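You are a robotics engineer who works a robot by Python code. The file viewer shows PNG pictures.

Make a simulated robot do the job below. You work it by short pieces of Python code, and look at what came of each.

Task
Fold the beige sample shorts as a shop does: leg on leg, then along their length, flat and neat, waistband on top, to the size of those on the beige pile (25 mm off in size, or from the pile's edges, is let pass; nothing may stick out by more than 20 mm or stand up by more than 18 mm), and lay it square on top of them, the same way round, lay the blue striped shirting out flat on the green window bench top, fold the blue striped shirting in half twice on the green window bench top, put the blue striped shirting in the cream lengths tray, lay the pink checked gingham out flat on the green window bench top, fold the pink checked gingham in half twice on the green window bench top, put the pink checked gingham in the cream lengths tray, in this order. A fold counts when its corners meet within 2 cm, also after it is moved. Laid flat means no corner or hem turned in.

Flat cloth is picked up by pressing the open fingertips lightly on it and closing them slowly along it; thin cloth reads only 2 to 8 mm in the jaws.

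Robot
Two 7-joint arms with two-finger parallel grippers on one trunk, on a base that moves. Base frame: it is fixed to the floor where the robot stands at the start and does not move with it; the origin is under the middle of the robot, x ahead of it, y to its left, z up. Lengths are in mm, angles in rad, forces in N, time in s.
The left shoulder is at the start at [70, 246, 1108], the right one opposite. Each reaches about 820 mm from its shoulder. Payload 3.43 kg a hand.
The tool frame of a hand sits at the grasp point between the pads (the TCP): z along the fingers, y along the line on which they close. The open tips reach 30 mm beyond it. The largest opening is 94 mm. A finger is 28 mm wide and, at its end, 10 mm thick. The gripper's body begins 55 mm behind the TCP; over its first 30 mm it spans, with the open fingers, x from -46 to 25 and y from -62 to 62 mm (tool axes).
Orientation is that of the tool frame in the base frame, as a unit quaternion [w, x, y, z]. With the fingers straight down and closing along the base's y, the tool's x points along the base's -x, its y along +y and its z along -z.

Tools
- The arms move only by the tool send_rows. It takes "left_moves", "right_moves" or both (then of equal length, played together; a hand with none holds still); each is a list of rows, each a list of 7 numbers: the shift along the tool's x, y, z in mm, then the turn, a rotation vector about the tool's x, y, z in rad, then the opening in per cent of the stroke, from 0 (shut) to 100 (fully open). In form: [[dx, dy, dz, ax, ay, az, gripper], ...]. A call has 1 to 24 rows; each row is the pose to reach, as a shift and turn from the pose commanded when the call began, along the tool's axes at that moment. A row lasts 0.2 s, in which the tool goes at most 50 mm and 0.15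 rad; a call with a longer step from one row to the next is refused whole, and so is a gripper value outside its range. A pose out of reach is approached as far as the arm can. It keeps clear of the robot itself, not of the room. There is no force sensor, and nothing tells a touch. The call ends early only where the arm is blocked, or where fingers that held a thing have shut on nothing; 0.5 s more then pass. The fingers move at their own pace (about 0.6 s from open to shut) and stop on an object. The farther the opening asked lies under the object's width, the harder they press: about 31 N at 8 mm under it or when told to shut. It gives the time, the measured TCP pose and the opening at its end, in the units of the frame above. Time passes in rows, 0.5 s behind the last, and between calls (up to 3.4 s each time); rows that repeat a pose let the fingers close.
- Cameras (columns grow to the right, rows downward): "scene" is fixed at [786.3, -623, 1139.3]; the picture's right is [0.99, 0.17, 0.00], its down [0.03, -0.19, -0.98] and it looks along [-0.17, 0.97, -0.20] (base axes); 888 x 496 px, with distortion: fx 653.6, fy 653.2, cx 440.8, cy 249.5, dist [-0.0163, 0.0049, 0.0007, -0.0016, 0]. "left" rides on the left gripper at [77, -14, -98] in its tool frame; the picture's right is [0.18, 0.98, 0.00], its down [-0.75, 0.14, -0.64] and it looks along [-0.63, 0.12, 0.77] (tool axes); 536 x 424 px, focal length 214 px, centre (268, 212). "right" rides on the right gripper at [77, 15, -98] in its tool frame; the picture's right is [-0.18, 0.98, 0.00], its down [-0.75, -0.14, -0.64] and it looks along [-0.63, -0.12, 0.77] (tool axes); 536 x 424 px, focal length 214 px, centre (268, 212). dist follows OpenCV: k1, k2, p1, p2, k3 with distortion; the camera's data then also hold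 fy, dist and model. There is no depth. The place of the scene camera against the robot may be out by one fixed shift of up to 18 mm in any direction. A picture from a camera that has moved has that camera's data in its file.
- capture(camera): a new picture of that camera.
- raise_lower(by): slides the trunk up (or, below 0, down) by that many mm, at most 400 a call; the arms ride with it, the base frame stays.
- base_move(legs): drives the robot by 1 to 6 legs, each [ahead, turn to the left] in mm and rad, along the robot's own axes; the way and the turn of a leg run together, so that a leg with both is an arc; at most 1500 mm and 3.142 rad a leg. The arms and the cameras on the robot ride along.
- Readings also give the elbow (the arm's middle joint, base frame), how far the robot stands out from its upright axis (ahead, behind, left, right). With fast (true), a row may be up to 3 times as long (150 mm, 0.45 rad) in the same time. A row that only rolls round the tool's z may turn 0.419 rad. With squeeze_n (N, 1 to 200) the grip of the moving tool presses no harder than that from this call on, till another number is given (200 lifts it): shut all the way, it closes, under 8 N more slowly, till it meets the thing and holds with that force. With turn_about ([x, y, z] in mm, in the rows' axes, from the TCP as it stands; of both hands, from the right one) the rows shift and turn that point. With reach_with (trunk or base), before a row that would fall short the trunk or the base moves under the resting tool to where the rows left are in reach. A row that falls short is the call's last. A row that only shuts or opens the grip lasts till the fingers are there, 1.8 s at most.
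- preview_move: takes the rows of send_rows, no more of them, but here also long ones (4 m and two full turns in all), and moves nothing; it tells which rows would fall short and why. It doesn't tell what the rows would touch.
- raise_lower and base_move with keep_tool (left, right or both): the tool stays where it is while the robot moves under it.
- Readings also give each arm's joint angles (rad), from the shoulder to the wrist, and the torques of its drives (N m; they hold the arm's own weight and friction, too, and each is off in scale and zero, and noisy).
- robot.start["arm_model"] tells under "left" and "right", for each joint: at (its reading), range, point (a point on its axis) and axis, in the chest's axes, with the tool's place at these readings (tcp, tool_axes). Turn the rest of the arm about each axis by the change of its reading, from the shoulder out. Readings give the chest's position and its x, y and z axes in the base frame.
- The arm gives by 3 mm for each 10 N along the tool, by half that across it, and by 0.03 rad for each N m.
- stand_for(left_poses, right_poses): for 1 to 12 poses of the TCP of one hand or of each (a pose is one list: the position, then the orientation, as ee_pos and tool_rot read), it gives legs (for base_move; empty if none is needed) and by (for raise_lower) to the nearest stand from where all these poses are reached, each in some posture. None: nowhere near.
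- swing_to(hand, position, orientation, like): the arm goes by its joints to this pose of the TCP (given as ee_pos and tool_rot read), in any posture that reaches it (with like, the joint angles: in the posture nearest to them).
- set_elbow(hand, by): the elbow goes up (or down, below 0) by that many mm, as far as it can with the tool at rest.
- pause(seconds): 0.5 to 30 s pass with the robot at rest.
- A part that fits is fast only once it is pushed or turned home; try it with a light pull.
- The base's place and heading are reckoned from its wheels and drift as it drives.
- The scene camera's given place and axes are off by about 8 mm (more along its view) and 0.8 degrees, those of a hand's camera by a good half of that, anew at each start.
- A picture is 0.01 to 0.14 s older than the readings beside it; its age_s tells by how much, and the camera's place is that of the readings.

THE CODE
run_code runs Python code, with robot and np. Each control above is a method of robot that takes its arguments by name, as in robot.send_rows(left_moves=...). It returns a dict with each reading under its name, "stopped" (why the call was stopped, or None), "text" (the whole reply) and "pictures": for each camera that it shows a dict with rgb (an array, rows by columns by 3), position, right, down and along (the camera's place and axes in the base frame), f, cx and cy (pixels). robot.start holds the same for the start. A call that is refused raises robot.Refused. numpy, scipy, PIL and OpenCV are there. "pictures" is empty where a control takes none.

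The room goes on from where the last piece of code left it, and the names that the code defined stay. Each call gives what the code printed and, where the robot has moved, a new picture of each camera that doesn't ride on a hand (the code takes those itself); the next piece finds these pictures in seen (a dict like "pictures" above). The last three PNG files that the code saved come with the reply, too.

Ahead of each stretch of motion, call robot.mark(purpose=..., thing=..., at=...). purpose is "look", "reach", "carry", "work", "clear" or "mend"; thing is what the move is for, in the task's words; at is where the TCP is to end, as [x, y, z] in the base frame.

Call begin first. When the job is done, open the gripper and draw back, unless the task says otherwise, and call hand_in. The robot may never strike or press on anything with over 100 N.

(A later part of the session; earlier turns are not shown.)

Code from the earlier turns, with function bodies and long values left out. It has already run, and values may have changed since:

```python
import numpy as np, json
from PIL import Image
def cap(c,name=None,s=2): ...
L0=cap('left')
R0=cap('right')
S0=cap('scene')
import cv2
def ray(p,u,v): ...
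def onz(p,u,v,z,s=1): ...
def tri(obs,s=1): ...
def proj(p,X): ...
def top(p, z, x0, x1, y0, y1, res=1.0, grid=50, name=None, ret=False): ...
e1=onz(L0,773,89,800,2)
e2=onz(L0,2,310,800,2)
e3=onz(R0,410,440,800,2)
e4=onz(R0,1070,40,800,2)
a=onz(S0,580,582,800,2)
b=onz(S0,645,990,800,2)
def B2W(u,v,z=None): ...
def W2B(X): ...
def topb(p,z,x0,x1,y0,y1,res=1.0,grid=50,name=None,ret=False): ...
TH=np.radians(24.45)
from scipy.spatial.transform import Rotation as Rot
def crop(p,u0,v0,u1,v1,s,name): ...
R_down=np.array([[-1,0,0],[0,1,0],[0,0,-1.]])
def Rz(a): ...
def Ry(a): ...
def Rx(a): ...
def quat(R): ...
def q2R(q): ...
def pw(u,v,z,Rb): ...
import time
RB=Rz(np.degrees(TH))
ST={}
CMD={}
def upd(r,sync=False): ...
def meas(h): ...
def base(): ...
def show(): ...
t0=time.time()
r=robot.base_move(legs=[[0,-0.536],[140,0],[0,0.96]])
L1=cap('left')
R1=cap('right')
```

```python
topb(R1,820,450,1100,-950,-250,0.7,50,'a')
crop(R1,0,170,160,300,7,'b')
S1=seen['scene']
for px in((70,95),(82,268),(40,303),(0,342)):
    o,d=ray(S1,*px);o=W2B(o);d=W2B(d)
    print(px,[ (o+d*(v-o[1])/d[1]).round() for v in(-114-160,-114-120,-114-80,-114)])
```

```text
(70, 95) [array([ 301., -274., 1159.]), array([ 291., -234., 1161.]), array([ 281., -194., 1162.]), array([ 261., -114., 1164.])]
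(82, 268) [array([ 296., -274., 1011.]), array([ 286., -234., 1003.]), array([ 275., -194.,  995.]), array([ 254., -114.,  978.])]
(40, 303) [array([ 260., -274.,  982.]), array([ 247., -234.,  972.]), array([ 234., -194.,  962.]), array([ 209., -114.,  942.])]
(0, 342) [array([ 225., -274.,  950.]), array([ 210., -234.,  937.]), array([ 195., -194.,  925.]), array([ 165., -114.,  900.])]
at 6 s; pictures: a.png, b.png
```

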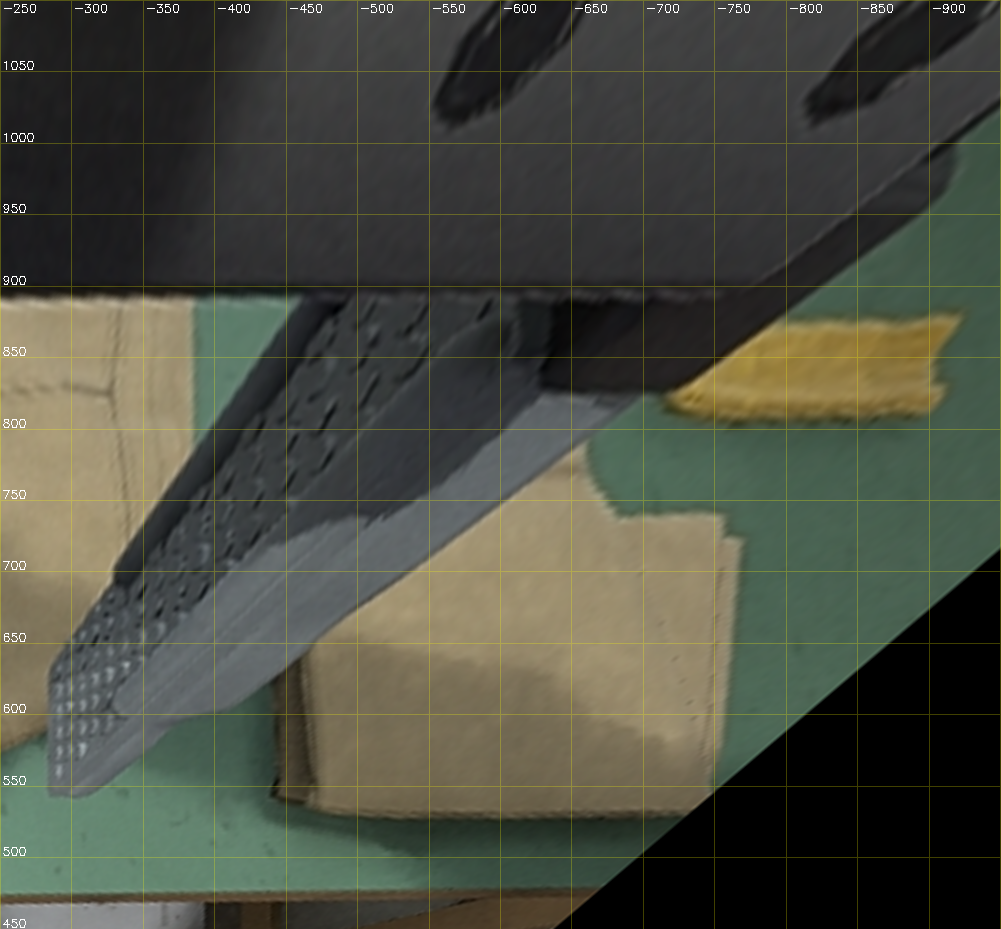

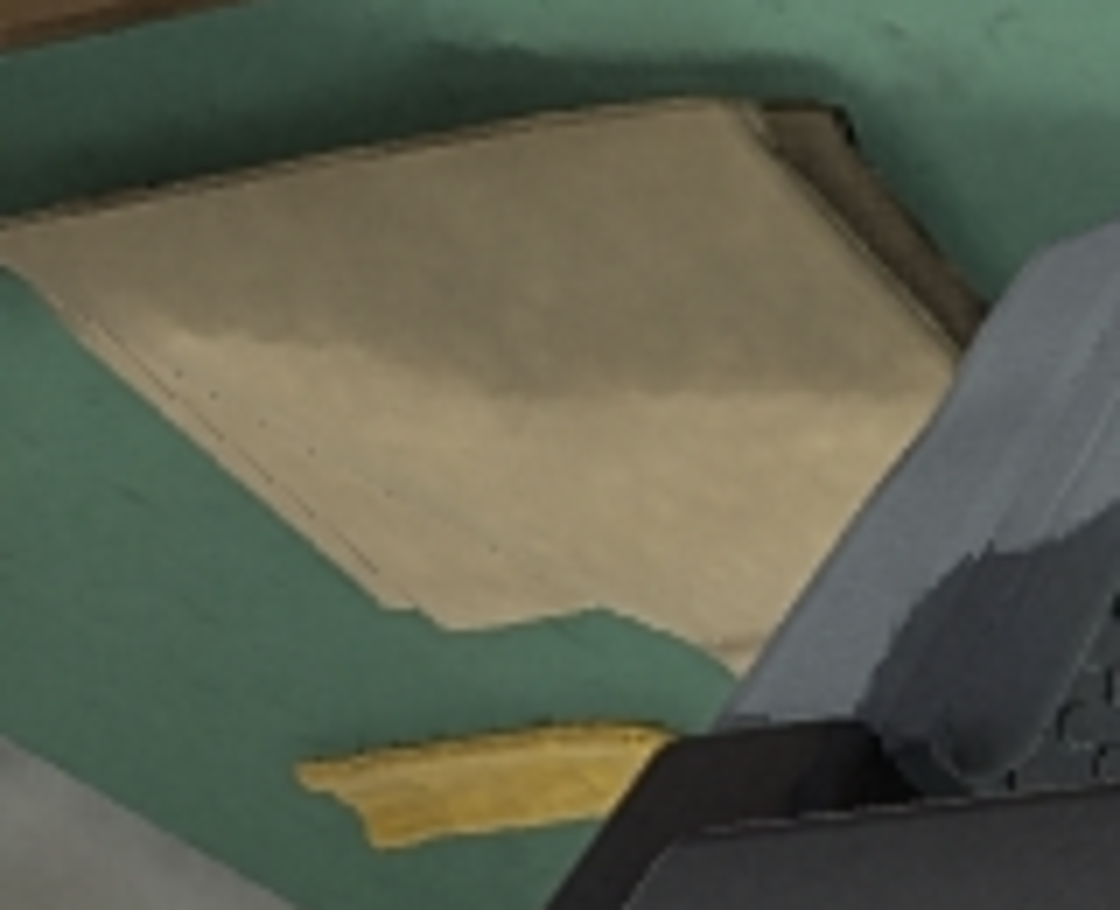

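```python
from scipy.interpolate import PchipInterpolator, CubicHermiteSpline
from scipy.spatial.transform import Slerp
def ori(yaw=0,fwd=0,left=0): return Rx(left)@Ry(-fwd)@Rz(yaw)@R_down
def K(u,v,z,R=None,g=None): return (np.array([u,v,z],float),R,None if g is None else g/94*100)
def sample(h,keys,T,ease=True):
    p0,R0_,g0=CMD[h];P=[p0];Rs=[R0_];G=[g0]
    for p,R,g in keys:
        P.append(p);Rs.append(Rs[-1] if R is None else R);G.append(G[-1] if g is None else g)
    t=np.r_[0,np.cumsum(T)].astype(float);ts=np.arange(1,int(t[-1])+1)
    def ip(Y):
        Y=np.array(Y,float)
        if not ease: 
            return np.array([np.interp(ts,t,y) for y in Y.reshape(len(t),-1).T]).T.reshape((len(ts),)+Y.shape[1:])
        d=PchipInterpolator(t,Y).derivative()(t)
        d[0]=0.6*(Y[1]-Y[0])/(t[1]-t[0]);d[-1]=0.4*(Y[-1]-Y[-2])/(t[-1]-t[-2])
        return CubicHermiteSpline(t,Y,d)(ts)
    ps=ip(P);gs=np.interp(ts,t,G)
    rr=Rot.from_matrix(np.array(Rs))
    ang=np.r_[0,np.cumsum([(rr[i].inv()*rr[i+1]).magnitude()+1e-6 for i in range(len(rr)-1)])]
    a=np.clip(ip(ang),0,ang[-1]);Rm=Slerp(ang,rr)(a).as_matrix()
    return [(ps[i],Rm[i],float(np.clip(gs[i],0,100))) for i in range(len(ts))]
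def torows(h,S):
    p0,R0_,_=CMD[h]
    return [[float(x) for x in R0_.T@(p-p0)]+[float(x) for x in Rot.from_matrix(R0_.T@R).as_rotvec()]+[g] for p,R,g in S]
def steps(h,S):
    Q=[CMD[h]]+list(S)
    return max(np.linalg.norm(Q[i+1][0]-Q[i][0]) for i in range(len(S))),max(Rot.from_matrix(Q[i][1].T@Q[i+1][1]).magnitude() for i in range(len(S)))
def play(SS,pre=False,**kw):
    n=len(next(iter(SS.values())))
    print('rows',n,{h:np.round(steps(h,S),3).tolist() for h,S in SS.items()})
    if pre:
        idx=np.unique(np.round(np.linspace(0,n-1,min(n,24))).astype(int))
        r=robot.preview_move(**{h+'_moves':torows(h,[S[i] for i in idx]) for h,S in SS.items()});print(r['text']);return r
    nc=int(np.ceil(n/24));m=int(np.ceil(n/nc))
    for i in range(0,n,m):
        r=robot.send_rows(**{h+'_moves':torows(h,S[i:i+m]) for h,S in SS.items()},**kw)
        for h,S in SS.items(): CMD[h]=list(S[i:i+m][-1])
        upd(r)
        bad=r['stopped'] or any(np.linalg.norm(meas(h)[0]-CMD[h][0])>12 for h in SS)
        if bad: print('!!',r['text']);break
    show();return r
def go(L=None,R=None,T=None,pre=False,ease=True,**kw):
    SS={}
    if L: SS['left']=sample('left',L,T,ease)
    if R: SS['right']=sample('right',R,T,ease)
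    return play(SS,pre,**kw)
def mark(purpose,thing,u,v,z): robot.mark(purpose=purpose,thing=thing,at=[float(x) for x in B2W(u,v,z)])
go(L=[K(500,170,1040,ori(-10),70),K(540,85,900,ori(-90)),K(540,85,830),K(350,85,1000),K(500,85,1080)],R=[K(560,-400,1090,ori(0),70),K(660,-372,900,ori(90)),K(660,-372,830),K(470,-372,1000),K(520,-372,1080)],T=[5,8,2,5,4],pre=True)
```

```text
rows 24 {'left': [71.613, 0.247], 'right': [85.413, 0.288]}
left hand would fall short: row 4, 5, 6, 7, 19, 20, 21 (row 4: the arm would meet the robot's body; short by 34.0 mm and 0.035 rad; another posture of the arm reaches the last pose; with reach_with the robot looks for a place from which the rows are in reach)
at 6 s; pictures: scene
```

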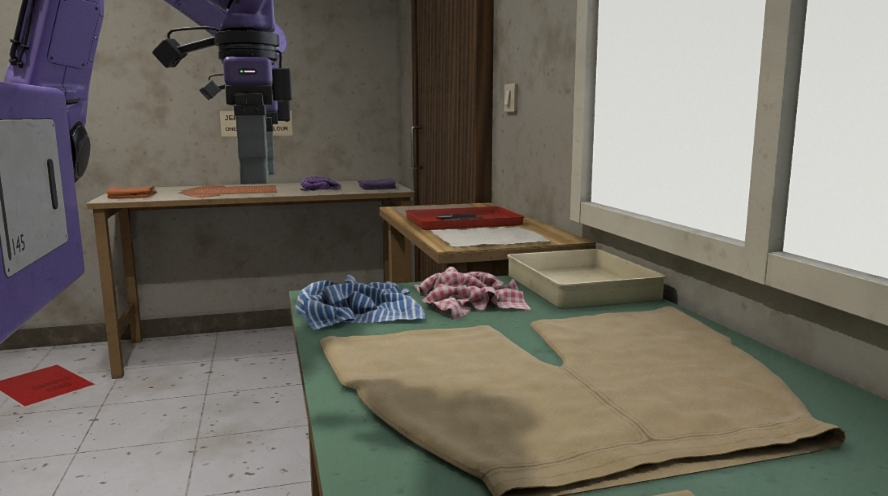

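```python
from scipy.optimize import least_squares
AM=robot.start['arm_model']
def fk(h,q,pts=False):
    m=AM[h];R=np.eye(3);t=np.zeros(3);P=[]
    for i in range(7):
        a=np.array(m['axis'][i],float);a/=np.linalg.norm(a);p=np.array(m['point'][i],float)
        P.append(R@p+t)
        Ri=Rot.from_rotvec(a*(q[i]-m['at'][i])).as_matrix()
        t=R@(p-Ri@p)+t;R=R@Ri
    X=R@np.array(m['tcp'])+t;Rt=R@np.array(m['tool_axes']).T
    return (X,Rt,np.array(P)) if pts else (X,Rt)
def chest(b=None,cz=None):
    b=base() if b is None else b
    return np.array([b[0],b[1],ST['chest position'][2] if cz is None else cz]),Rz(b[2])
def ik(h,p,R,q0,b=None,cz=None,w=1.0,qref=None):
    c,Rc=chest(b,cz);pl=Rc.T@(np.array(p)-c);Rl=Rc.T@R
    rg=np.array(AM[h]['range']);qref=np.array(q0 if qref is None else qref)
    def f(q):
        X,Rt=fk(h,q);return np.r_[X-pl,300*Rot.from_matrix(Rt@Rl.T).as_rotvec(),w*(q-qref)]
    s=least_squares(f,np.clip(q0,rg[:,0]+.031,rg[:,1]-.031),bounds=(rg[:,0]+.03,rg[:,1]-.03))
    X,Rt,P=fk(h,s.x,True)
    return s.x,np.linalg.norm(s.fun[:6]),Rc@P[3]+c
for h in('left','right'):
    X,Rt=fk(h,ST[h+'_joint angles']);c,Rc=chest();print(h,(Rc@X+c).round(1),meas(h)[0].round(1))
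qr=np.array(ST['right_joint angles'])
for p,R in(((540,85,1000),ori(-30)),((540,85,900),ori(-90)),((540,85,830),ori(-90)),((350,85,1000),ori(-90))):
  for q0 in (qr,[1.8,.8,1,1.5,0,-1.5,0],[1.2,1.0,.8,1.5,1,-1.5,0]):
    q,e,el=ik('left',p,R,q0);print(p,q.round(2),round(e,1),el.round())
for p,R in(((560,-400,1090),ori(0)),((660,-372,830),ori(90)),((470,-372,1000),ori(90))):
    q,e,el=ik('right',p,R,qr);print(p,q.round(2),round(e,1),el.round())
```

```text
left [ 446.9  320.1 1081.3] [ 445.9  318.9 1081.2]
right [ 437.2  -98.4 1108.2] [ 436.3  -99.5 1107.6]
(540, 85, 1000) [ 2.37  0.81  0.88  1.95 -0.62 -1.61  0.85] 0.0 [ 314.  326. 1251.]
(540, 85, 1000) [ 2.47  0.74  0.75  1.95 -0.57 -1.51  0.77] 0.0 [ 308.  313. 1273.]
(540, 85, 1000) [ 2.56  0.67  0.65  1.95 -0.52 -1.42  0.68] 0.0 [ 301.  297. 1294.]
(540, 85, 900) [ 2.07  0.86  0.95  1.98 -0.93 -1.47 -0.16] 0.0 [ 341.  335. 1192.]
(540, 85, 900) [ 2.02  0.88  1.    1.98 -0.94 -1.51 -0.13] 0.0 [ 341.  339. 1183.]
(540, 85, 900) [ 1.93  0.91  1.11  1.98 -0.96 -1.59 -0.1 ] 0.0 [ 341.  344. 1166.]
(540, 85, 830) [ 1.97  0.79  0.85  1.94 -1.1  -1.27 -0.2 ] 0.0 [ 360.  322. 1175.]
(540, 85, 830) [ 1.89  0.84  0.94  1.94 -1.12 -1.34 -0.17] 0.0 [ 357.  330. 1159.]
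(540, 85, 830) [ 1.83  0.86  1.02  1.94 -1.14 -1.4  -0.14] 0.0 [ 355.  335. 1146.]
(350, 85, 1000) [ 2.94  0.9   0.59  2.48 -0.43 -1.52 -0.07] 34.4 [ 214.  348. 1293.]
(350, 85, 1000) [ 2.94  0.9   0.59  2.48 -0.43 -1.52 -0.07] 34.4 [ 214.  348. 1293.]
(350, 85, 1000) [ 2.94  0.9   0.59  2.48 -0.43 -1.52 -0.07] 34.4 [ 214.  348. 1293.]
(560, -400, 1090) [ 2.6   0.87  0.75  1.74 -0.38 -1.88  1.2 ] 0.0 [ 270. -568. 1271.]
(660, -372, 830) [ 1.8   0.67  0.95  1.38 -0.89 -1.36 -0.59] 0.0 [ 387. -521. 1147.]
(470, -372, 1000) [ 2.35  1.21  1.01  2.22 -0.66 -1.9  -0.03] 0.0 [ 247. -623. 1185.]
at 6 s; pictures: none, as the robot has not moved
```

```python
def swing(h,p,R,like):
    r=robot.swing_to(hand=h,position=[float(x) for x in B2W(*p)],orientation=quat(RB@R),like=[float(x) for x in like]);upd(r,[h]);show();return r
mark('reach','beige sample shorts',660,-372,835)
go(R=[K(545,-385,1060,ori(0),60)],T=[9])
R2=cap('right')
mark('reach','beige sample shorts',540,85,835)
q,e,el=ik('left',(535,90,980),ori(-80),[2.3,.8,.9,1.95,-.7,-1.6,0])
swing('left',(535,90,980),ori(-80),q)
L2=cap('left')
```

```text
rows 9 {'right': [42.831, 0.001]}
t 8.6 stopped None base [  78.9 -113.8   -0.2] chest z 1108.6
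left [ 445.8  319.1 1081. ] err [-0.1  0.3 -0.2] rot err [-0.  -0.1 -0. ] open 94.0 q [2.89, -0.26, -0.78, 2.0, 0.78, -1.37, -0.52] elbow [ 240.   76. 1380.]
right [ 544.9 -385.2 1059.9] err [-0.1 -0.2 -0.1] rot err [-0.  -0.1 -0.2] open 59.9 q [2.62, 0.87, 0.7, 1.86, -0.45, -1.75, 1.21] elbow [ 266. -571. 1272.]
t 11.5 stopped None base [  78.9 -113.8   -0.2] chest z 1107.5
left [535.2  89.7 980. ] err [0. 0. 0.] rot err [0. 0. 0.] open 94.0 q [2.37, 0.83, 0.84, 1.98, -0.67, -1.55, -0.04] elbow [ 312.  328. 1246.]
right [ 545. -385. 1060.] err [ 0. -0.  0.] rot err [-0.  -0.1 -0.2] open 59.9 q [2.62, 0.87, 0.7, 1.86, -0.44, -1.75, 1.21] elbow [ 265. -571. 1271.]
at 12 s; pictures: scene, right.png, left.png
```

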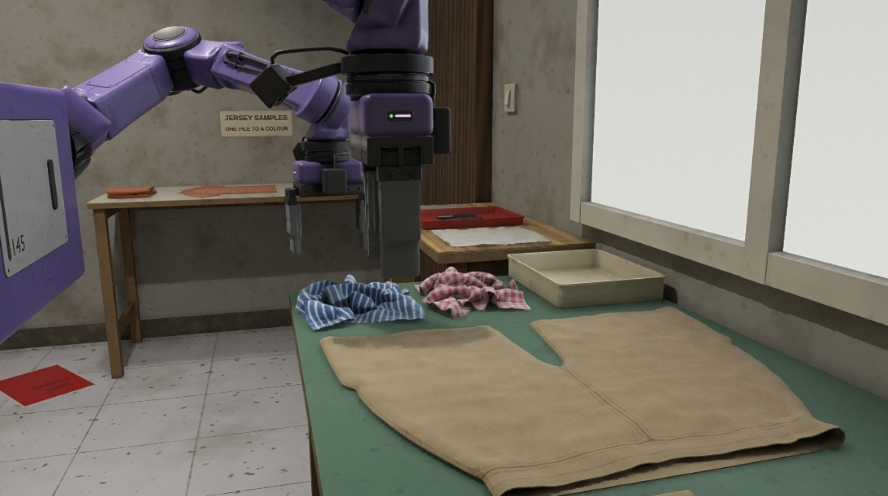

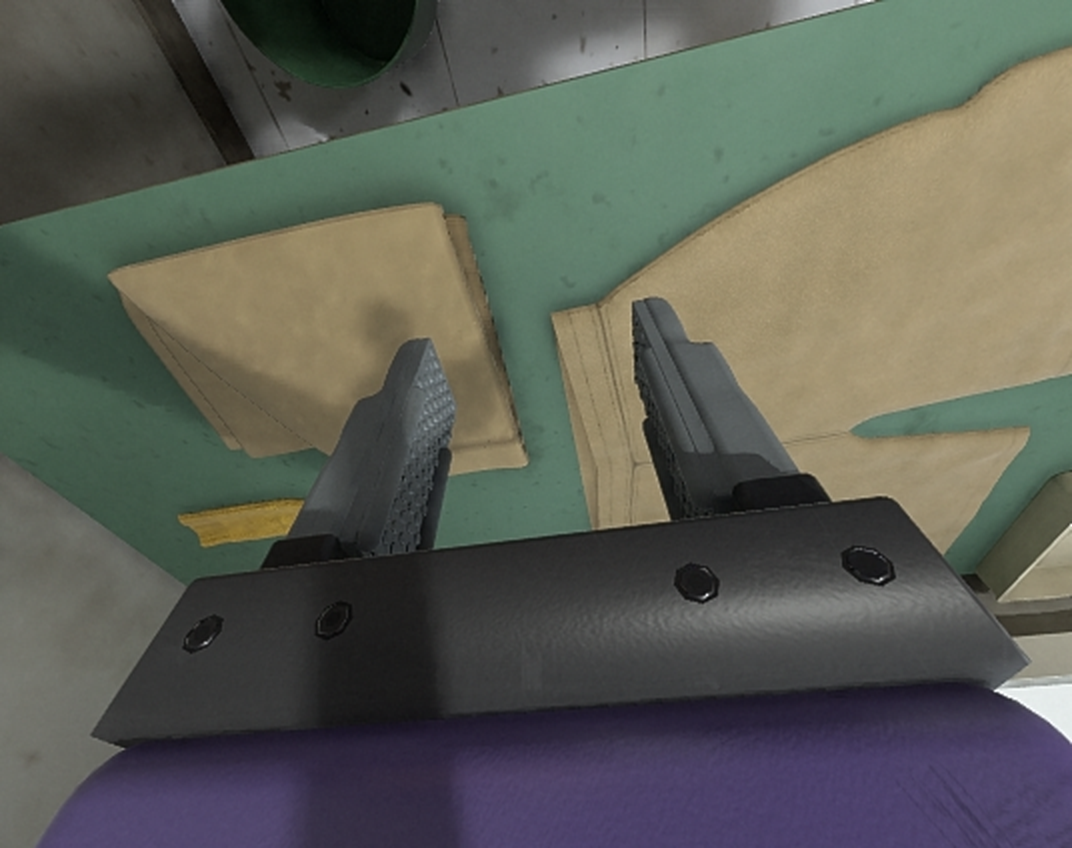

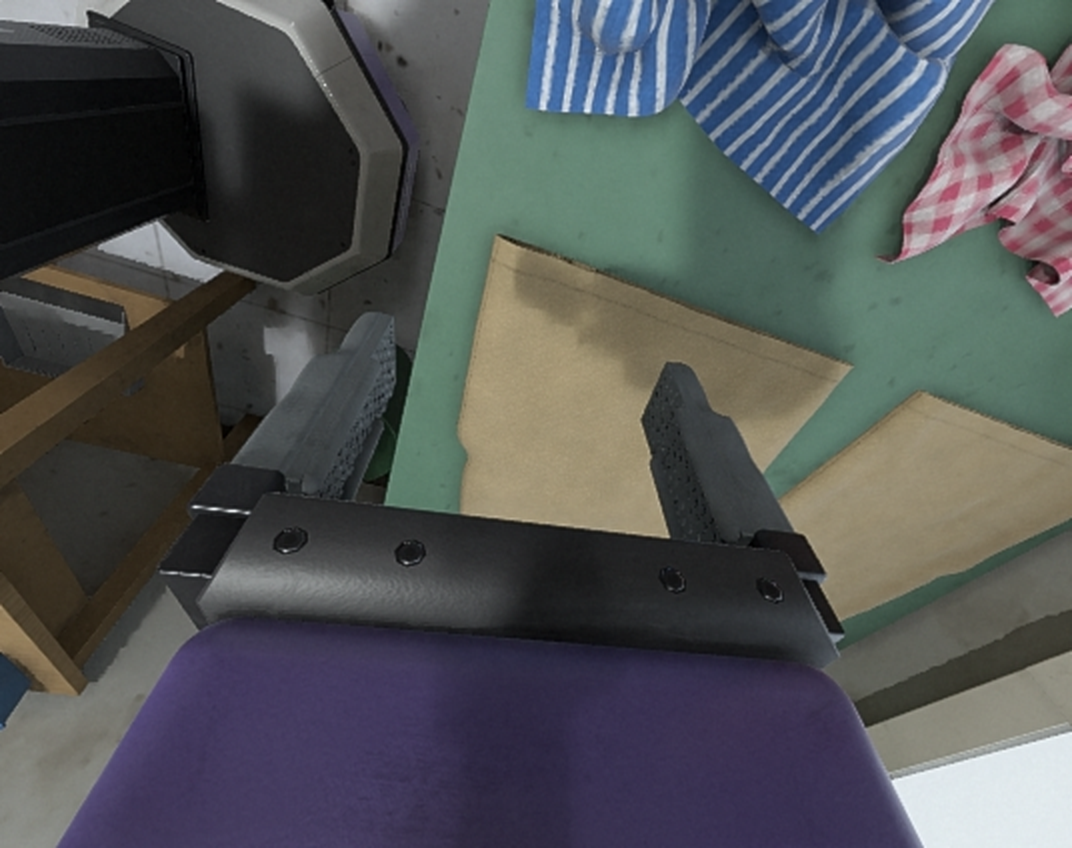

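```python
CAL={'left':np.zeros(6),'right':np.zeros(6),'scene':np.zeros(6)}
def corr(p,c,dr=None):
    # c: 3 shifts + 3 small turns (deg) in the camera's own axes
    M=np.array([p['right'],p['down'],p['along']],float).T
    q=dict(p);pos=np.array(p['position'],float)+M@c[:3];M2=M@Rot.from_rotvec(np.radians(c[3:])).as_matrix()
    if dr is not None:
        Rr=Rz(dr[2]);pos=Rr@pos+np.r_[dr[:2],0];M2=Rr@M2
    q['position']=pos;q['right'],q['down'],q['along']=M2.T;return q
V={'L0':(L0,'left',0),'R0':(R0,'right',0),'S0':(S0,'scene',0),'L1':(L1,'left',1),'R1':(R1,'right',1),'L2':(L2,'left',1),'R2':(R2,'right',1)}
PT={'A':dict(L0=(355,259),R0=(869,220),L1=(247,236),R1=(764,237),L2=(499,235)),
'B':dict(L0=(467,474),R0=(906,423),S0=(981,651),L2=(853,366)),
'C':dict(S0=(1060,645),R1=(728,496),R2=(1030,429),L2=(920,391)),
'D':dict(S0=(1124,733),L1=(158,467),R1=(590,495),R2=(849,431)),
'E':dict(L0=(45,455),R0=(506,505),R2=(552,313)),
'F':dict(L0=(492,406),R0=(973,333),S0=(850,637),L1=(382,424),L2=(818,232)),
'G':dict(L0=(426,233),R0=(957,163),S0=(627,659),L1=(331,245),R1=(842,214),L2=(527,107)),
'H':dict(L0=(773,89),S0=(580,582),L1=(650,264)),
'I':dict(S0=(1302,879),R1=(436,521),R2=(634,464)),
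'J':dict(L0=(506,441),R0=(973,369),L1=(369,458),L2=(878,259),S0=(906,638)),
'Kk':dict(L0=(592,96),R0=(787,21),L1=(553,152),R1=(748,95)),
'M':dict(R1=(298*0+85,562),R2=(178,517)),
}
def bundle(V,PT,ng):
    names=list(PT);X0=[tri([(V[k][0],)+uv for k,uv in PT[n].items()],2)[0] for n in names]
    def un(x): return {'left':x[:6],'right':x[6:12],'scene':x[12:18]},np.r_[[[0,0,0]],x[18:18+3*ng].reshape(-1,3)],x[18+3*ng:].reshape(-1,3)
    def f(x):
        C,D,X=un(x);cams={k:corr(p,C[c],D[g]) for k,(p,c,g) in V.items()};r=[]
        for n,Xn in zip(names,X):
            for k,(u,v) in PT[n].items(): r+=list((proj(cams[k],Xn)[0][0]-[(u+.5)/2-.5,(v+.5)/2-.5])/0.8)
        s=np.r_[[2.5]*3,[.3]*3,[2.5]*3,[.3]*3,[8]*3,[.5]*3,[3,3,.3]*ng]
        return np.r_[r,x[:18+3*ng]/s]
    s=least_squares(f,np.r_[np.zeros(18+3*ng),np.ravel(X0)],loss='soft_l1')
    C,D,X=un(s.x);print({k:v.round(2) for k,v in C.items()},D.round(2),'rms',np.sqrt(np.mean(s.fun**2)))
    for n,x in zip(names,X):print(n,W2B(x).round(1))
    return C,D
C_,D_=bundle(V,PT,1)
```

```text
{'left': array([ 0.59, -0.69, -9.82,  0.1 , -0.  ,  0.28]), 'right': array([-0.98, -0.13,  6.32, -0.06, -0.  ,  0.11]), 'scene': array([ 0.86, -4.4 , -4.2 , -0.04, -0.18,  0.27])} [[ 0.    0.    0.  ]
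 [ 2.9   2.06 -0.48]] rms 1.9502397475064042
A [516.5  82.9 811.3]
B [796.   83.2 808.1]
C [866.6  82.6 807.3]
D [ 835.5 -105.2  803.9]
E [ 634.2 -394.1  812.9]
F [700.4 151.3 808.3]
G [512.7 148.4 806.6]
H [483.6 423.6 802.5]
I [ 834.1 -333.6  809.2]
J [751.6 151.  805.2]
Kk [510.3 369.4  -3.6]
M [ 797.7 -880.   830.6]
at 12 s; pictures: none, as the robot has not moved
```

```python
def sheet(V,PT,name,w=14,s=5):
    rows=[]
    mx=max(len(v) for v in PT.values())
    for n,obs in PT.items():
        row=[]
        for k,(u,v) in obs.items():
            uc,vc=(u+.5)/2-.5,(v+.5)/2-.5
            M=np.array([[1/s,0,uc-w],[0,1/s,vc-w]]);im=cv2.warpAffine(V[k][0]['rgb'],M,(2*w*s,2*w*s),flags=cv2.WARP_INVERSE_MAP|cv2.INTER_CUBIC)
            cv2.drawMarker(im,(w*s,w*s),(255,0,0),cv2.MARKER_CROSS,9,1);cv2.putText(im,n+' '+k,(2,12),0,.4,(255,255,0),1);row.append(im)
        row+=[np.zeros_like(row[0])]*(mx-len(row));rows.append(np.vstack(row))
    Image.fromarray(np.hstack(rows)).save(name+'.png')
sheet(V,PT,'a')
for n,obs in PT.items():
    X,res=tri([(corr(V[k][0],np.zeros(6),D_[V[k][2]]),)+uv for k,uv in obs.items()],2);print(n,W2B(X).round(1),dict(zip(obs,res)))
```

```text
A [517.6  85.1 814.4] {'L0': 4.4, 'R0': 3.6, 'L1': 3.5, 'R1': 4.6, 'L2': 5.6}
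B [796.3  82.7 806.4] {'L0': 1.5, 'R0': 4.7, 'S0': 2.4, 'L2': 5.4}
C [864.3  82.2 807.8] {'S0': 4.2, 'R1': 4.0, 'R2': 3.7, 'L2': 5.9}
D [ 838.4 -101.2  800.7] {'S0': 2.6, 'L1': 0.6, 'R1': 2.9, 'R2': 4.2}
E [ 638.1 -394.9  809.7] {'L0': 5.8, 'R0': 4.2, 'R2': 4.7}
F [706.2 158.1 802.8] {'L0': 12.8, 'R0': 3.7, 'S0': 0.3, 'L1': 24.6, 'L2': 14.7}
G [514.8 149.2 805.9] {'L0': 4.2, 'R0': 6.2, 'S0': 4.6, 'L1': 4.0, 'R1': 6.3, 'L2': 8.0}
H [489.1 420.7 798.4] {'L0': 1.7, 'S0': 0.7, 'L1': 1.6}
I [ 836.8 -332.8  808.6] {'S0': 2.4, 'R1': 2.6, 'R2': 0.9}
J [756.5 153.3 803.8] {'L0': 7.4, 'R0': 5.5, 'L1': 16.0, 'L2': 11.4, 'S0': 4.9}
Kk [509.6 364.7  13.3] {'L0': 5.1, 'R0': 6.8, 'L1': 8.9, 'R1': 8.8}
M [ 793.1 -874.9  837.6] {'R1': 1.8, 'R2': 1.8}
at 12 s; pictures: a.png
```

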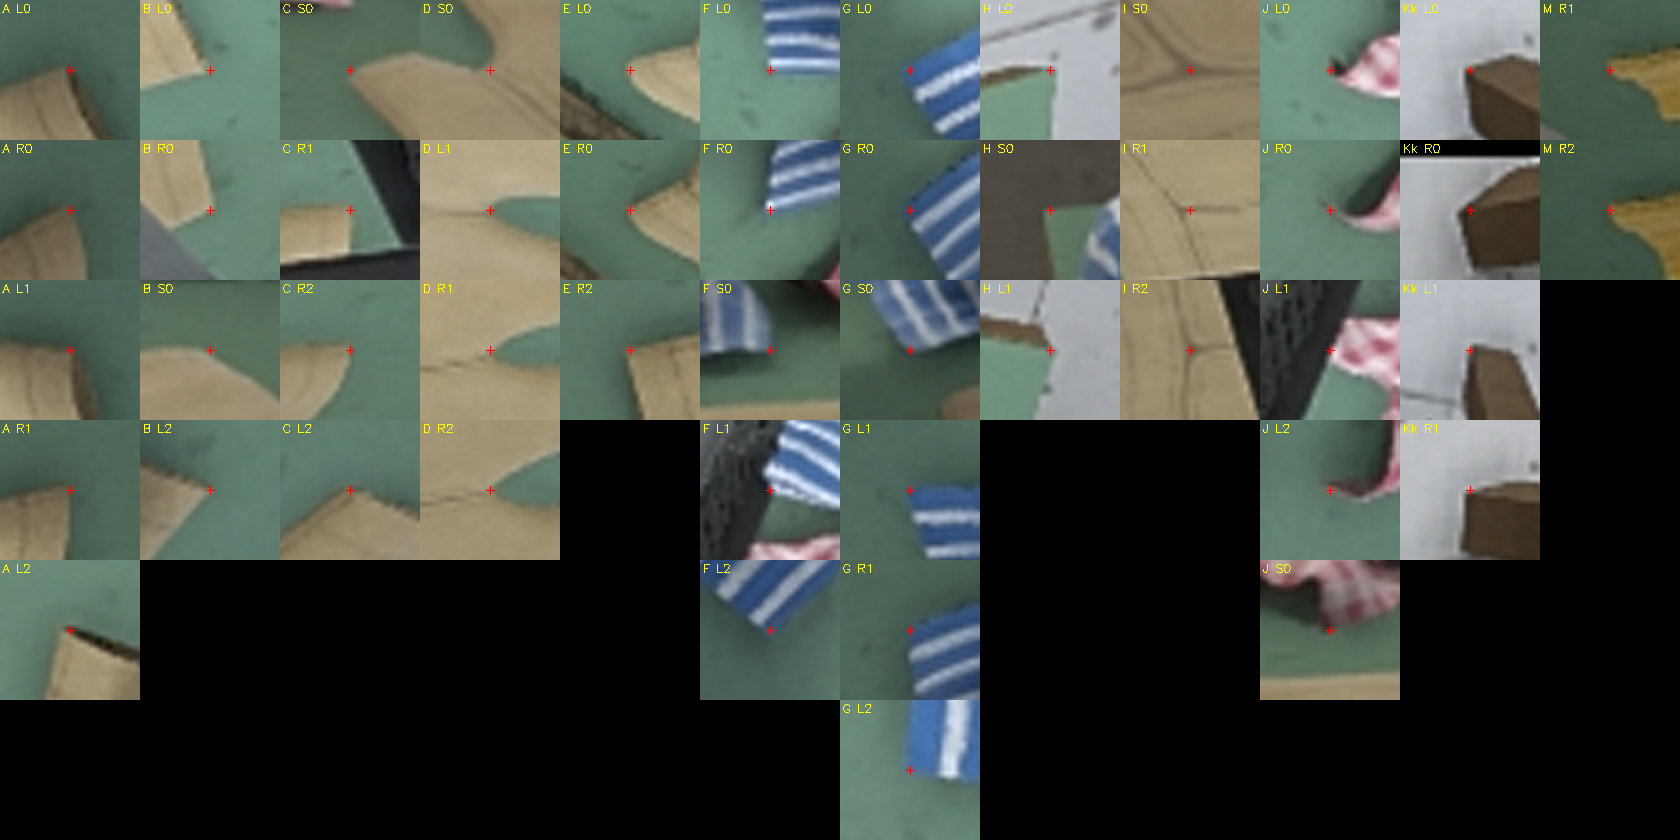

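```python
del PT['F']['L1'],PT['J']['L1'],PT['J']['S0']
C_,D_=bundle(V,PT,1)
def drawtips(p,h,c,name):
    P,R=meas(h);P=RB@P;R=RB@R;o=ST[h+'_opening']/2;q=corr(p,c);s=4
    im=cv2.resize(p['rgb'],None,fx=s,fy=s,interpolation=cv2.INTER_CUBIC)
    for sg in(-1,1):
        pts=[P+R@np.array(x) for x in((14,sg*o,30),(-14,sg*o,30),(-14,sg*(o+10),30),(14,sg*(o+10),30))]
        uv=(proj(q,np.array(pts))[0]+.5)*s-.5
        cv2.polylines(im,[uv.astype(np.int32)],True,(255,0,0),1)
    Image.fromarray(im[450:1000,550:1600]).save(name+'.png')
drawtips(L2,'left',C_['left'],'a');drawtips(R2,'right',C_['right'],'b')
```

```text
{'left': array([ 1.16, -0.59, -8.63,  0.07, -0.05,  0.22]), 'right': array([-1.16, -0.14,  7.67, -0.09,  0.04,  0.1 ]), 'scene': array([ 1.53, -5.01, -2.5 , -0.14, -0.19,  0.25])} [[ 0.    0.    0.  ]
 [ 3.18  2.16 -0.48]] rms 0.7323156580350157
A [517.6  82.5 810.4]
B [796.6  82.7 807.3]
C [866.9  82.2 806.7]
D [ 836.5 -105.   803.2]
E [ 635.2 -394.1  812.7]
F [700.6 150.3 807.8]
G [513.7 148.1 805.6]
H [484.8 423.9 800.8]
I [ 834.6 -333.4  809. ]
J [749.4 149.8 807.9]
Kk [511.5 368.5  -2.6]
M [ 800.1 -881.   829. ]
at 12 s; pictures: a.png, b.png
```

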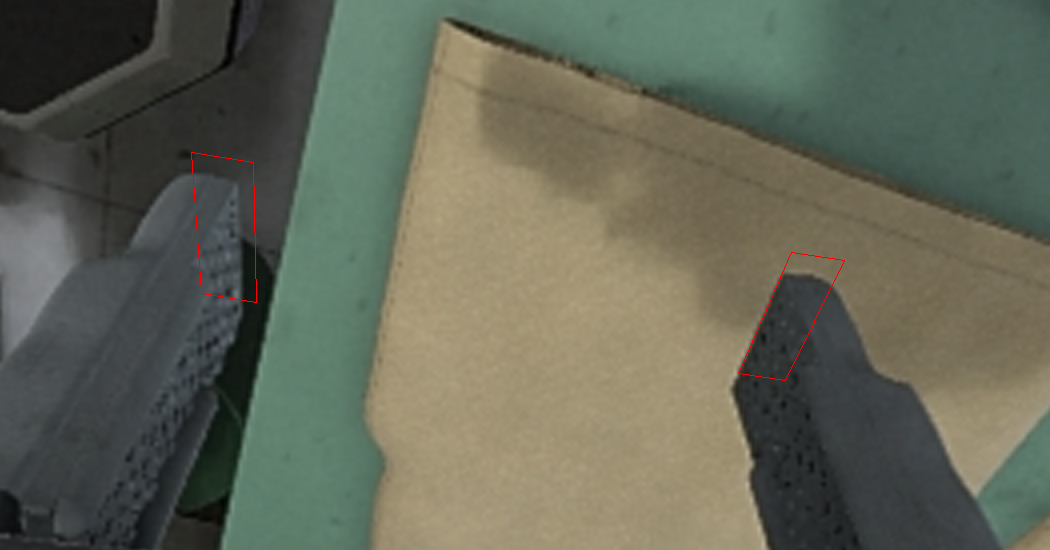

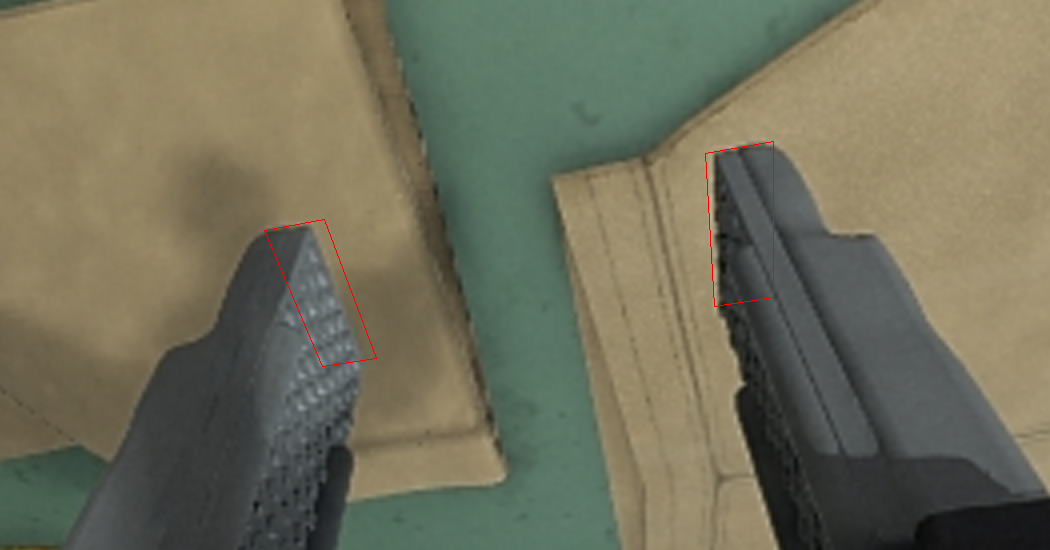

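```python
show()
def toolcam(p,h):
    P,R=meas(h);P=RB@P;R=RB@R;q=dict(p)
    q['position']=R.T@(p['position']-P)
    for k in('right','down','along'):q[k]=R.T@p[k]
    return q
TC={'left':toolcam(L2,'left'),'right':toolcam(R2,'right')}
def c4(u,v): return ((u+550+.5)/4-.5,(v+450+.5)/4-.5)
TIPS=[('left',1,-47,c4(237,182)),('left',-1,-47,c4(241,315)),('left',1,47,c4(783,274)),('left',-1,47,c4(733,388)),
('right',1,-30,c4(309,226)),('right',-1,-30,c4(362,368)),('right',1,30,c4(716,153)),('right',-1,30,c4(722,315))]
def bundle(V,PT,ng,onplane=()):
    names=list(PT);X0=[tri([(V[k][0],)+uv for k,uv in PT[n].items()],2)[0] for n in names]
    n0=18+3*ng+3
    def un(x): return {'left':x[:6],'right':x[6:12],'scene':x[12:18]},np.r_[[[0,0,0]],x[18:18+3*ng].reshape(-1,3)],x[n0-3:n0],x[n0:].reshape(-1,3)
    def f(x):
        C,D,F,X=un(x);cams={k:corr(p,C[c],D[g]) for k,(p,c,g) in V.items()};r=[]
        for n,Xn in zip(names,X):
            for k,(u,v) in PT[n].items(): r+=list((proj(cams[k],Xn)[0][0]-[(u+.5)/2-.5,(v+.5)/2-.5])/0.7)
        for h,sx,y,uv in TIPS:
            r+=list((proj(corr(TC[h],C[h]),np.array([sx*(14+F[0]),y+np.sign(y)*F[1],30+F[2]]))[0][0]-uv)/1.0)
        s=np.r_[2.5,2.5,6,[.3]*3,2.5,2.5,6,[.3]*3,[8]*3,[.5]*3,[3,3,.4]*ng,1,1,1.5]
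        return np.r_[r,x[:n0]/s]
    s=least_squares(f,np.r_[np.zeros(n0),np.ravel(X0)],loss='soft_l1')
    C,D,F,X=un(s.x);print({k:v.round(2) for k,v in C.items()},D.round(2),F.round(1),'rms',np.sqrt(np.mean(s.fun**2)))
    for n,x in zip(names,X):print(n,W2B(x).round(1))
    return C,D
PT['P1']=dict(R1=(216,369),R2=(442,205),R0=(421,491))
PT['P2']=dict(R1=(147*0+125,519),R2=(248,458))
PT['P3']=dict(L0=(110,543),R2=(527,464))
C_,D_=bundle(V,PT,1)
CAL.update(C_)
def cc(p,c): return corr(p,CAL[c])
topb(cc(R2,'right'),832,450,900,-850,-250,0.6,50,'a')
topb(cc(L2,'left'),808,450,1200,-250,350,0.7,50,'b')
```

```text
t 11.5 stopped None base [  78.9 -113.8   -0.2] chest z 1107.5
left [535.2  89.7 980. ] err [0. 0. 0.] rot err [0. 0. 0.] open 94.0 q [2.37, 0.83, 0.84, 1.98, -0.67, -1.55, -0.04] elbow [ 312.  328. 1246.]
right [ 545. -385. 1060.] err [ 0. -0.  0.] rot err [-0.  -0.1 -0.2] open 59.9 q [2.62, 0.87, 0.7, 1.86, -0.44, -1.75, 1.21] elbow [ 265. -571. 1271.]
{'left': array([ 2.97, -3.67, -6.86, -0.04,  0.  , -0.  ]), 'right': array([-1.2 , -1.38, 13.71,  0.  ,  0.29,  0.06]), 'scene': array([ 2.75, -1.21, -3.29, -0.13, -0.21,  0.25])} [[ 0.    0.    0.  ]
 [ 2.62  2.41 -0.57]] [-0.4  0.3 -0.9] rms 0.674869963919917
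A [518.7  82.8 806. ]
B [798.2  83.9 803.1]
C [868.5  83.5 802.2]
D [ 837.4 -104.6  799. ]
E [ 636.1 -393.5  808.6]
F [701.9 151.3 803.5]
G [514.5 148.5 801.2]
H [484.4 425.5 796.4]
I [ 836.8 -332.3  803.7]
J [751.2 151.  803.2]
Kk [510.9 367.6   4. ]
M [ 808.3 -889.3  816. ]
P1 [ 535.6 -453.   823.4]
P2 [ 725.5 -732.1  824.8]
P3 [ 793.1 -448.2  823.5]
at 12 s; pictures: a.png, b.png
```

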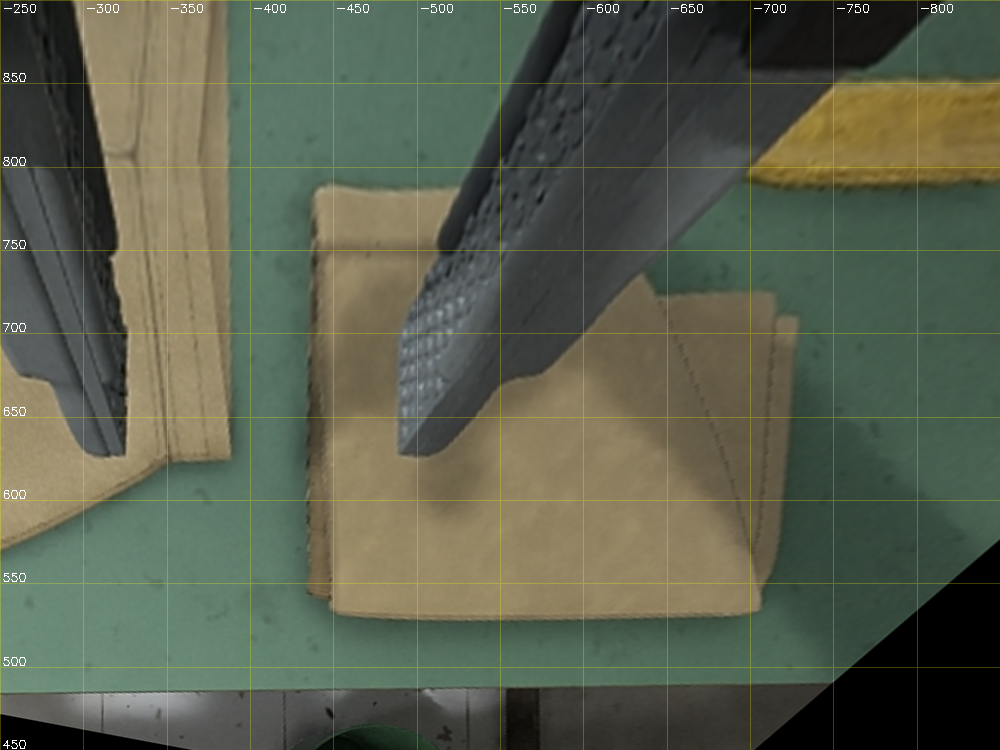

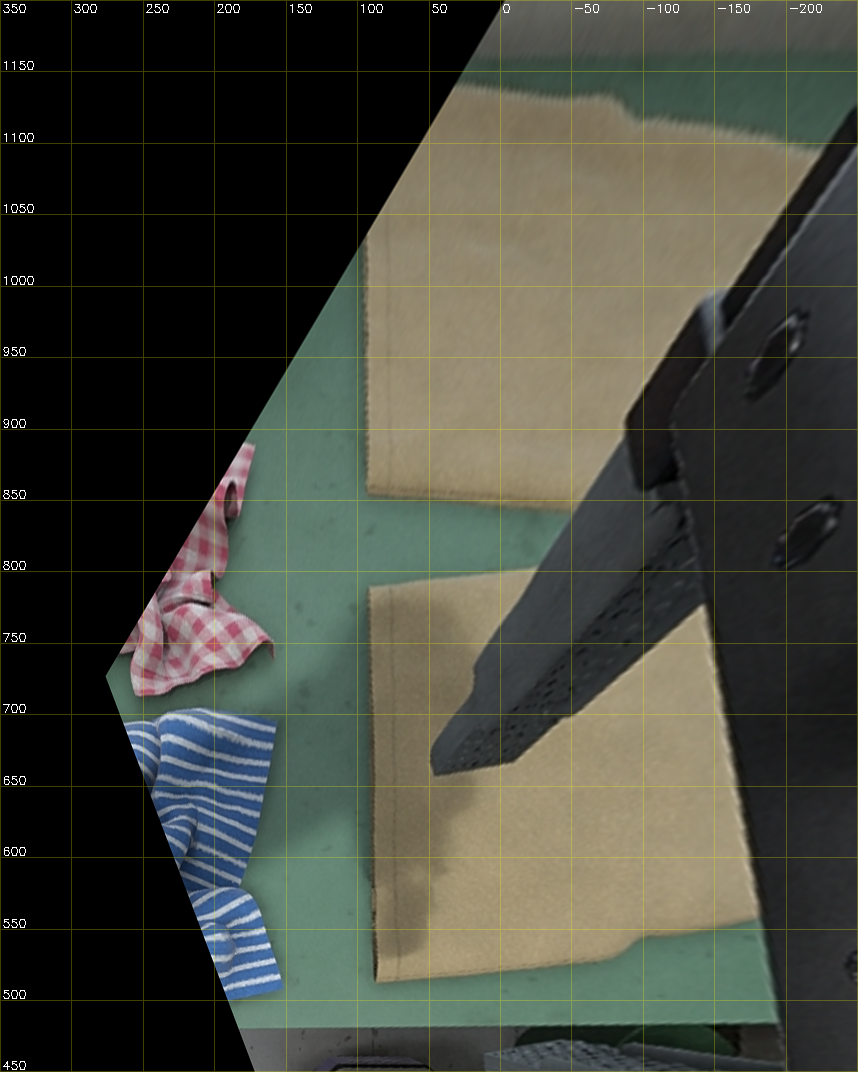

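```python
def loc(p,c,u,v,z,s=2): return W2B(onz(cc(p,c),u,v,z,s)).round(1)
print(loc(L2,'left',499,235,805),loc(R2,'right',552,313,807),loc(R2,'right',598,304,807))
mark('reach','beige sample shorts',533,70,830)
go(L=[K(534,75,915,ori(-88,3),56),K(533,70,848,ori(-90,4),56)],R=[K(635,-373,925,ori(72,3),56),K(651,-371,848,ori(90,4),56)],T=[10,4])
L3=cap('left');R3=cap('right')
print(ST['left_joint torques'],ST['right_joint torques'])
```

```text
[514.8  86.7 805. ] [ 636.9 -388.1  807. ] [ 636.1 -349.   807. ]
rows 14 {'left': [20.369, 0.017], 'right': [23.521, 0.146]}
t 14.9 stopped None base [  78.9 -113.8   -0.2] chest z 1107.4
left [532.8  69.8 847.5] err [-0.2 -0.2 -0.5] rot err [-0.2  0.2  0.1] open 55.9 q [2.07, 0.77, 0.8, 2.02, -1.14, -1.21, -0.12] elbow [ 355.  317. 1195.]
right [ 650.8 -370.7  847.9] err [-0.2  0.3 -0.1] rot err [-0.1 -0.  -0.1] open 57.0 q [1.82, 0.75, 1.02, 1.51, -1.02, -1.37, -0.5] elbow [ 372. -543. 1148.]
[14.4, -0.46, 6.34, -1.15, -0.17, 0.0, 0.07] [23.64, -0.67, 5.9, -1.57, -0.11, 0.07, -0.06]
at 15 s; pictures: scene, left.png, right.png
```

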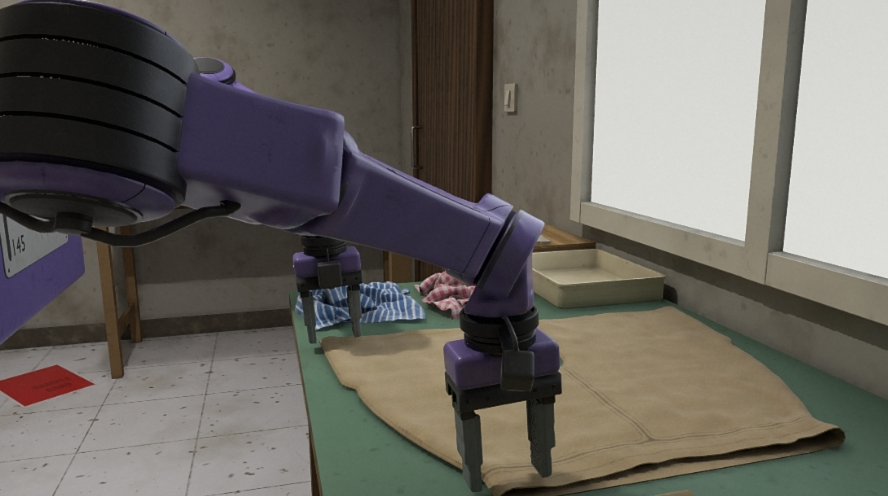

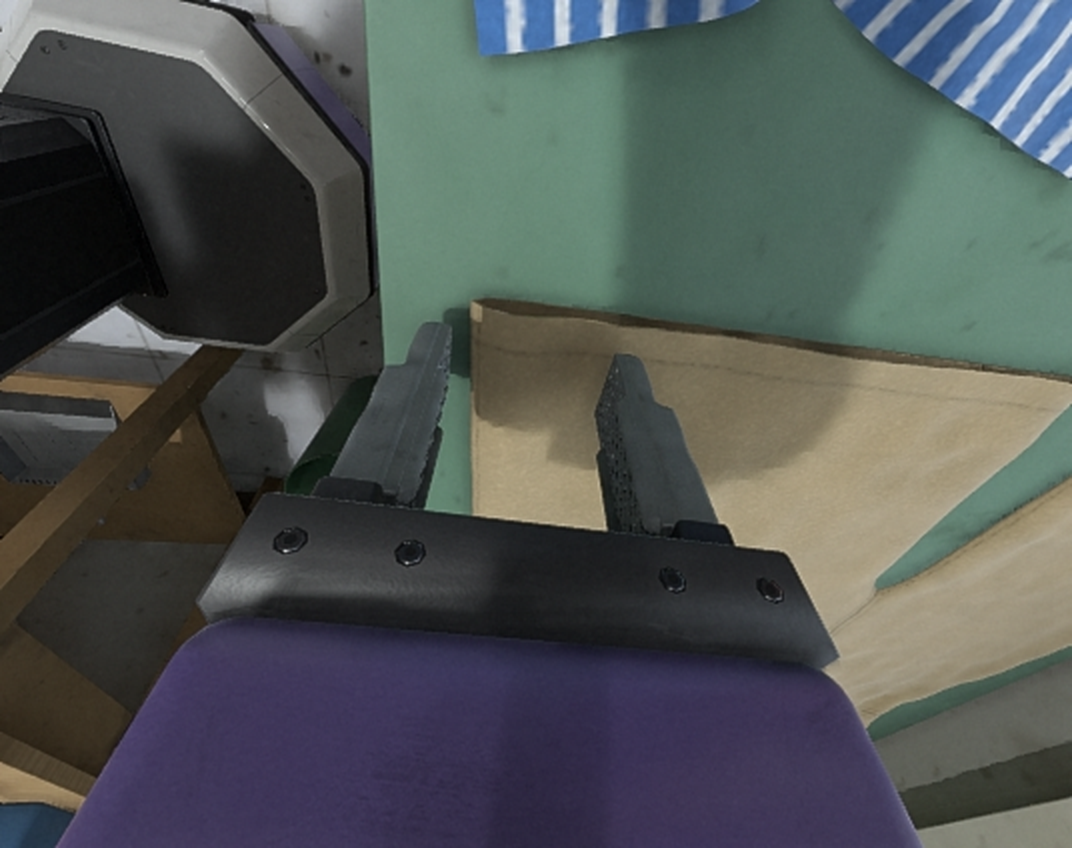

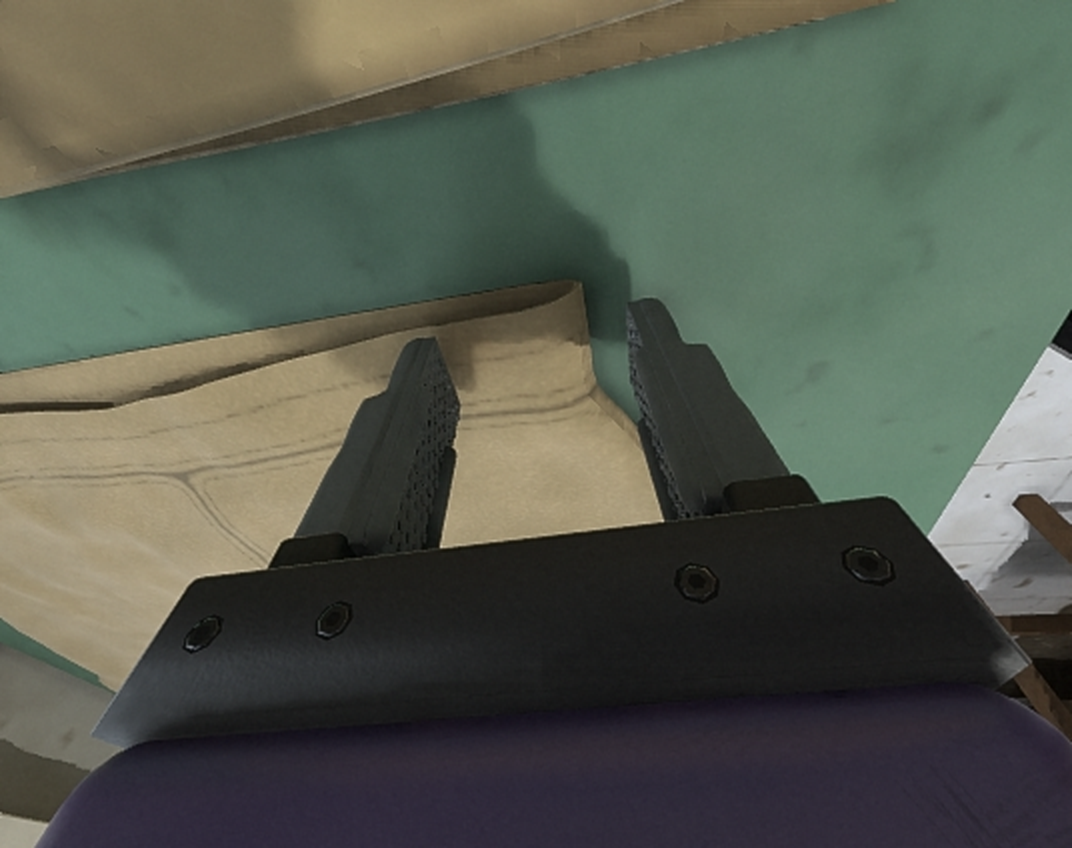

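```python
def tr(*obs):
    X,res=tri([(cc(p,c),u,v) for p,c,u,v in obs],2);return W2B(X).round(1),res
print(tr((L2,'left',527,107),(L3,'left',481,56)),tr((L2,'left',499,235),(L3,'left',472,301)),tr((R2,'right',552,313),(R3,'right',581,282)),tr((R2,'right',634,464),(R3,'right',186,476)))
for z in(798,801):print(z,loc(L2,'left',490,0,z),loc(L2,'left',388,500,z),loc(L3,'left',365,0,z),loc(L3,'left',384,360,z))
go(L=[K(533,70,831)],R=[K(651,-371,831)],T=[3])
print(ST['left_joint torques'],ST['right_joint torques'])
L4=cap('left');R4=cap('right')
```

```text
(array([509.2, 152.5, 811.3]), [0.2, 0.2]) (array([513.6,  87. , 805.2]), [1.1, 1.1]) (array([ 636.8, -388.1,  807.4]), [0.1, 0.1]) (array([ 827.7, -326.9,  810.4]), [1.6, 1.6])
798 [479.3 183.7 798. ] [ 486.7 -198.7  798. ] [479.9 157.3 798. ] [480.5  53.7 798. ]
801 [479.6 183.6 801. ] [ 486.9 -194.8  801. ] [480.5 157.3 801. ] [481.1  55.7 801. ]
rows 3 {'left': [6.926, 0.0], 'right': [6.926, 0.0]}
t 15.8 stopped None base [  78.9 -113.8   -0.2] chest z 1107.5
left [533.1  69.8 832.5] err [ 0.1 -0.2  1.5] rot err [-0.2  0.2  0. ] open 55.9 q [2.03, 0.75, 0.79, 2.01, -1.18, -1.18, -0.12] elbow [ 361.  313. 1190.]
right [ 651.  -370.8  832.9] err [0.  0.2 1.9] rot err [-0.2  0.1 -0. ] open 57.0 q [1.79, 0.74, 1.01, 1.5, -1.04, -1.33, -0.51] elbow [ 374. -539. 1143.]
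[13.07, -1.26, 5.51, -1.13, -0.07, 0.17, 0.04] [21.51, -1.64, 5.17, -1.65, 0.11, 0.06, -0.08]
at 16 s; pictures: scene, left.png, right.png
```

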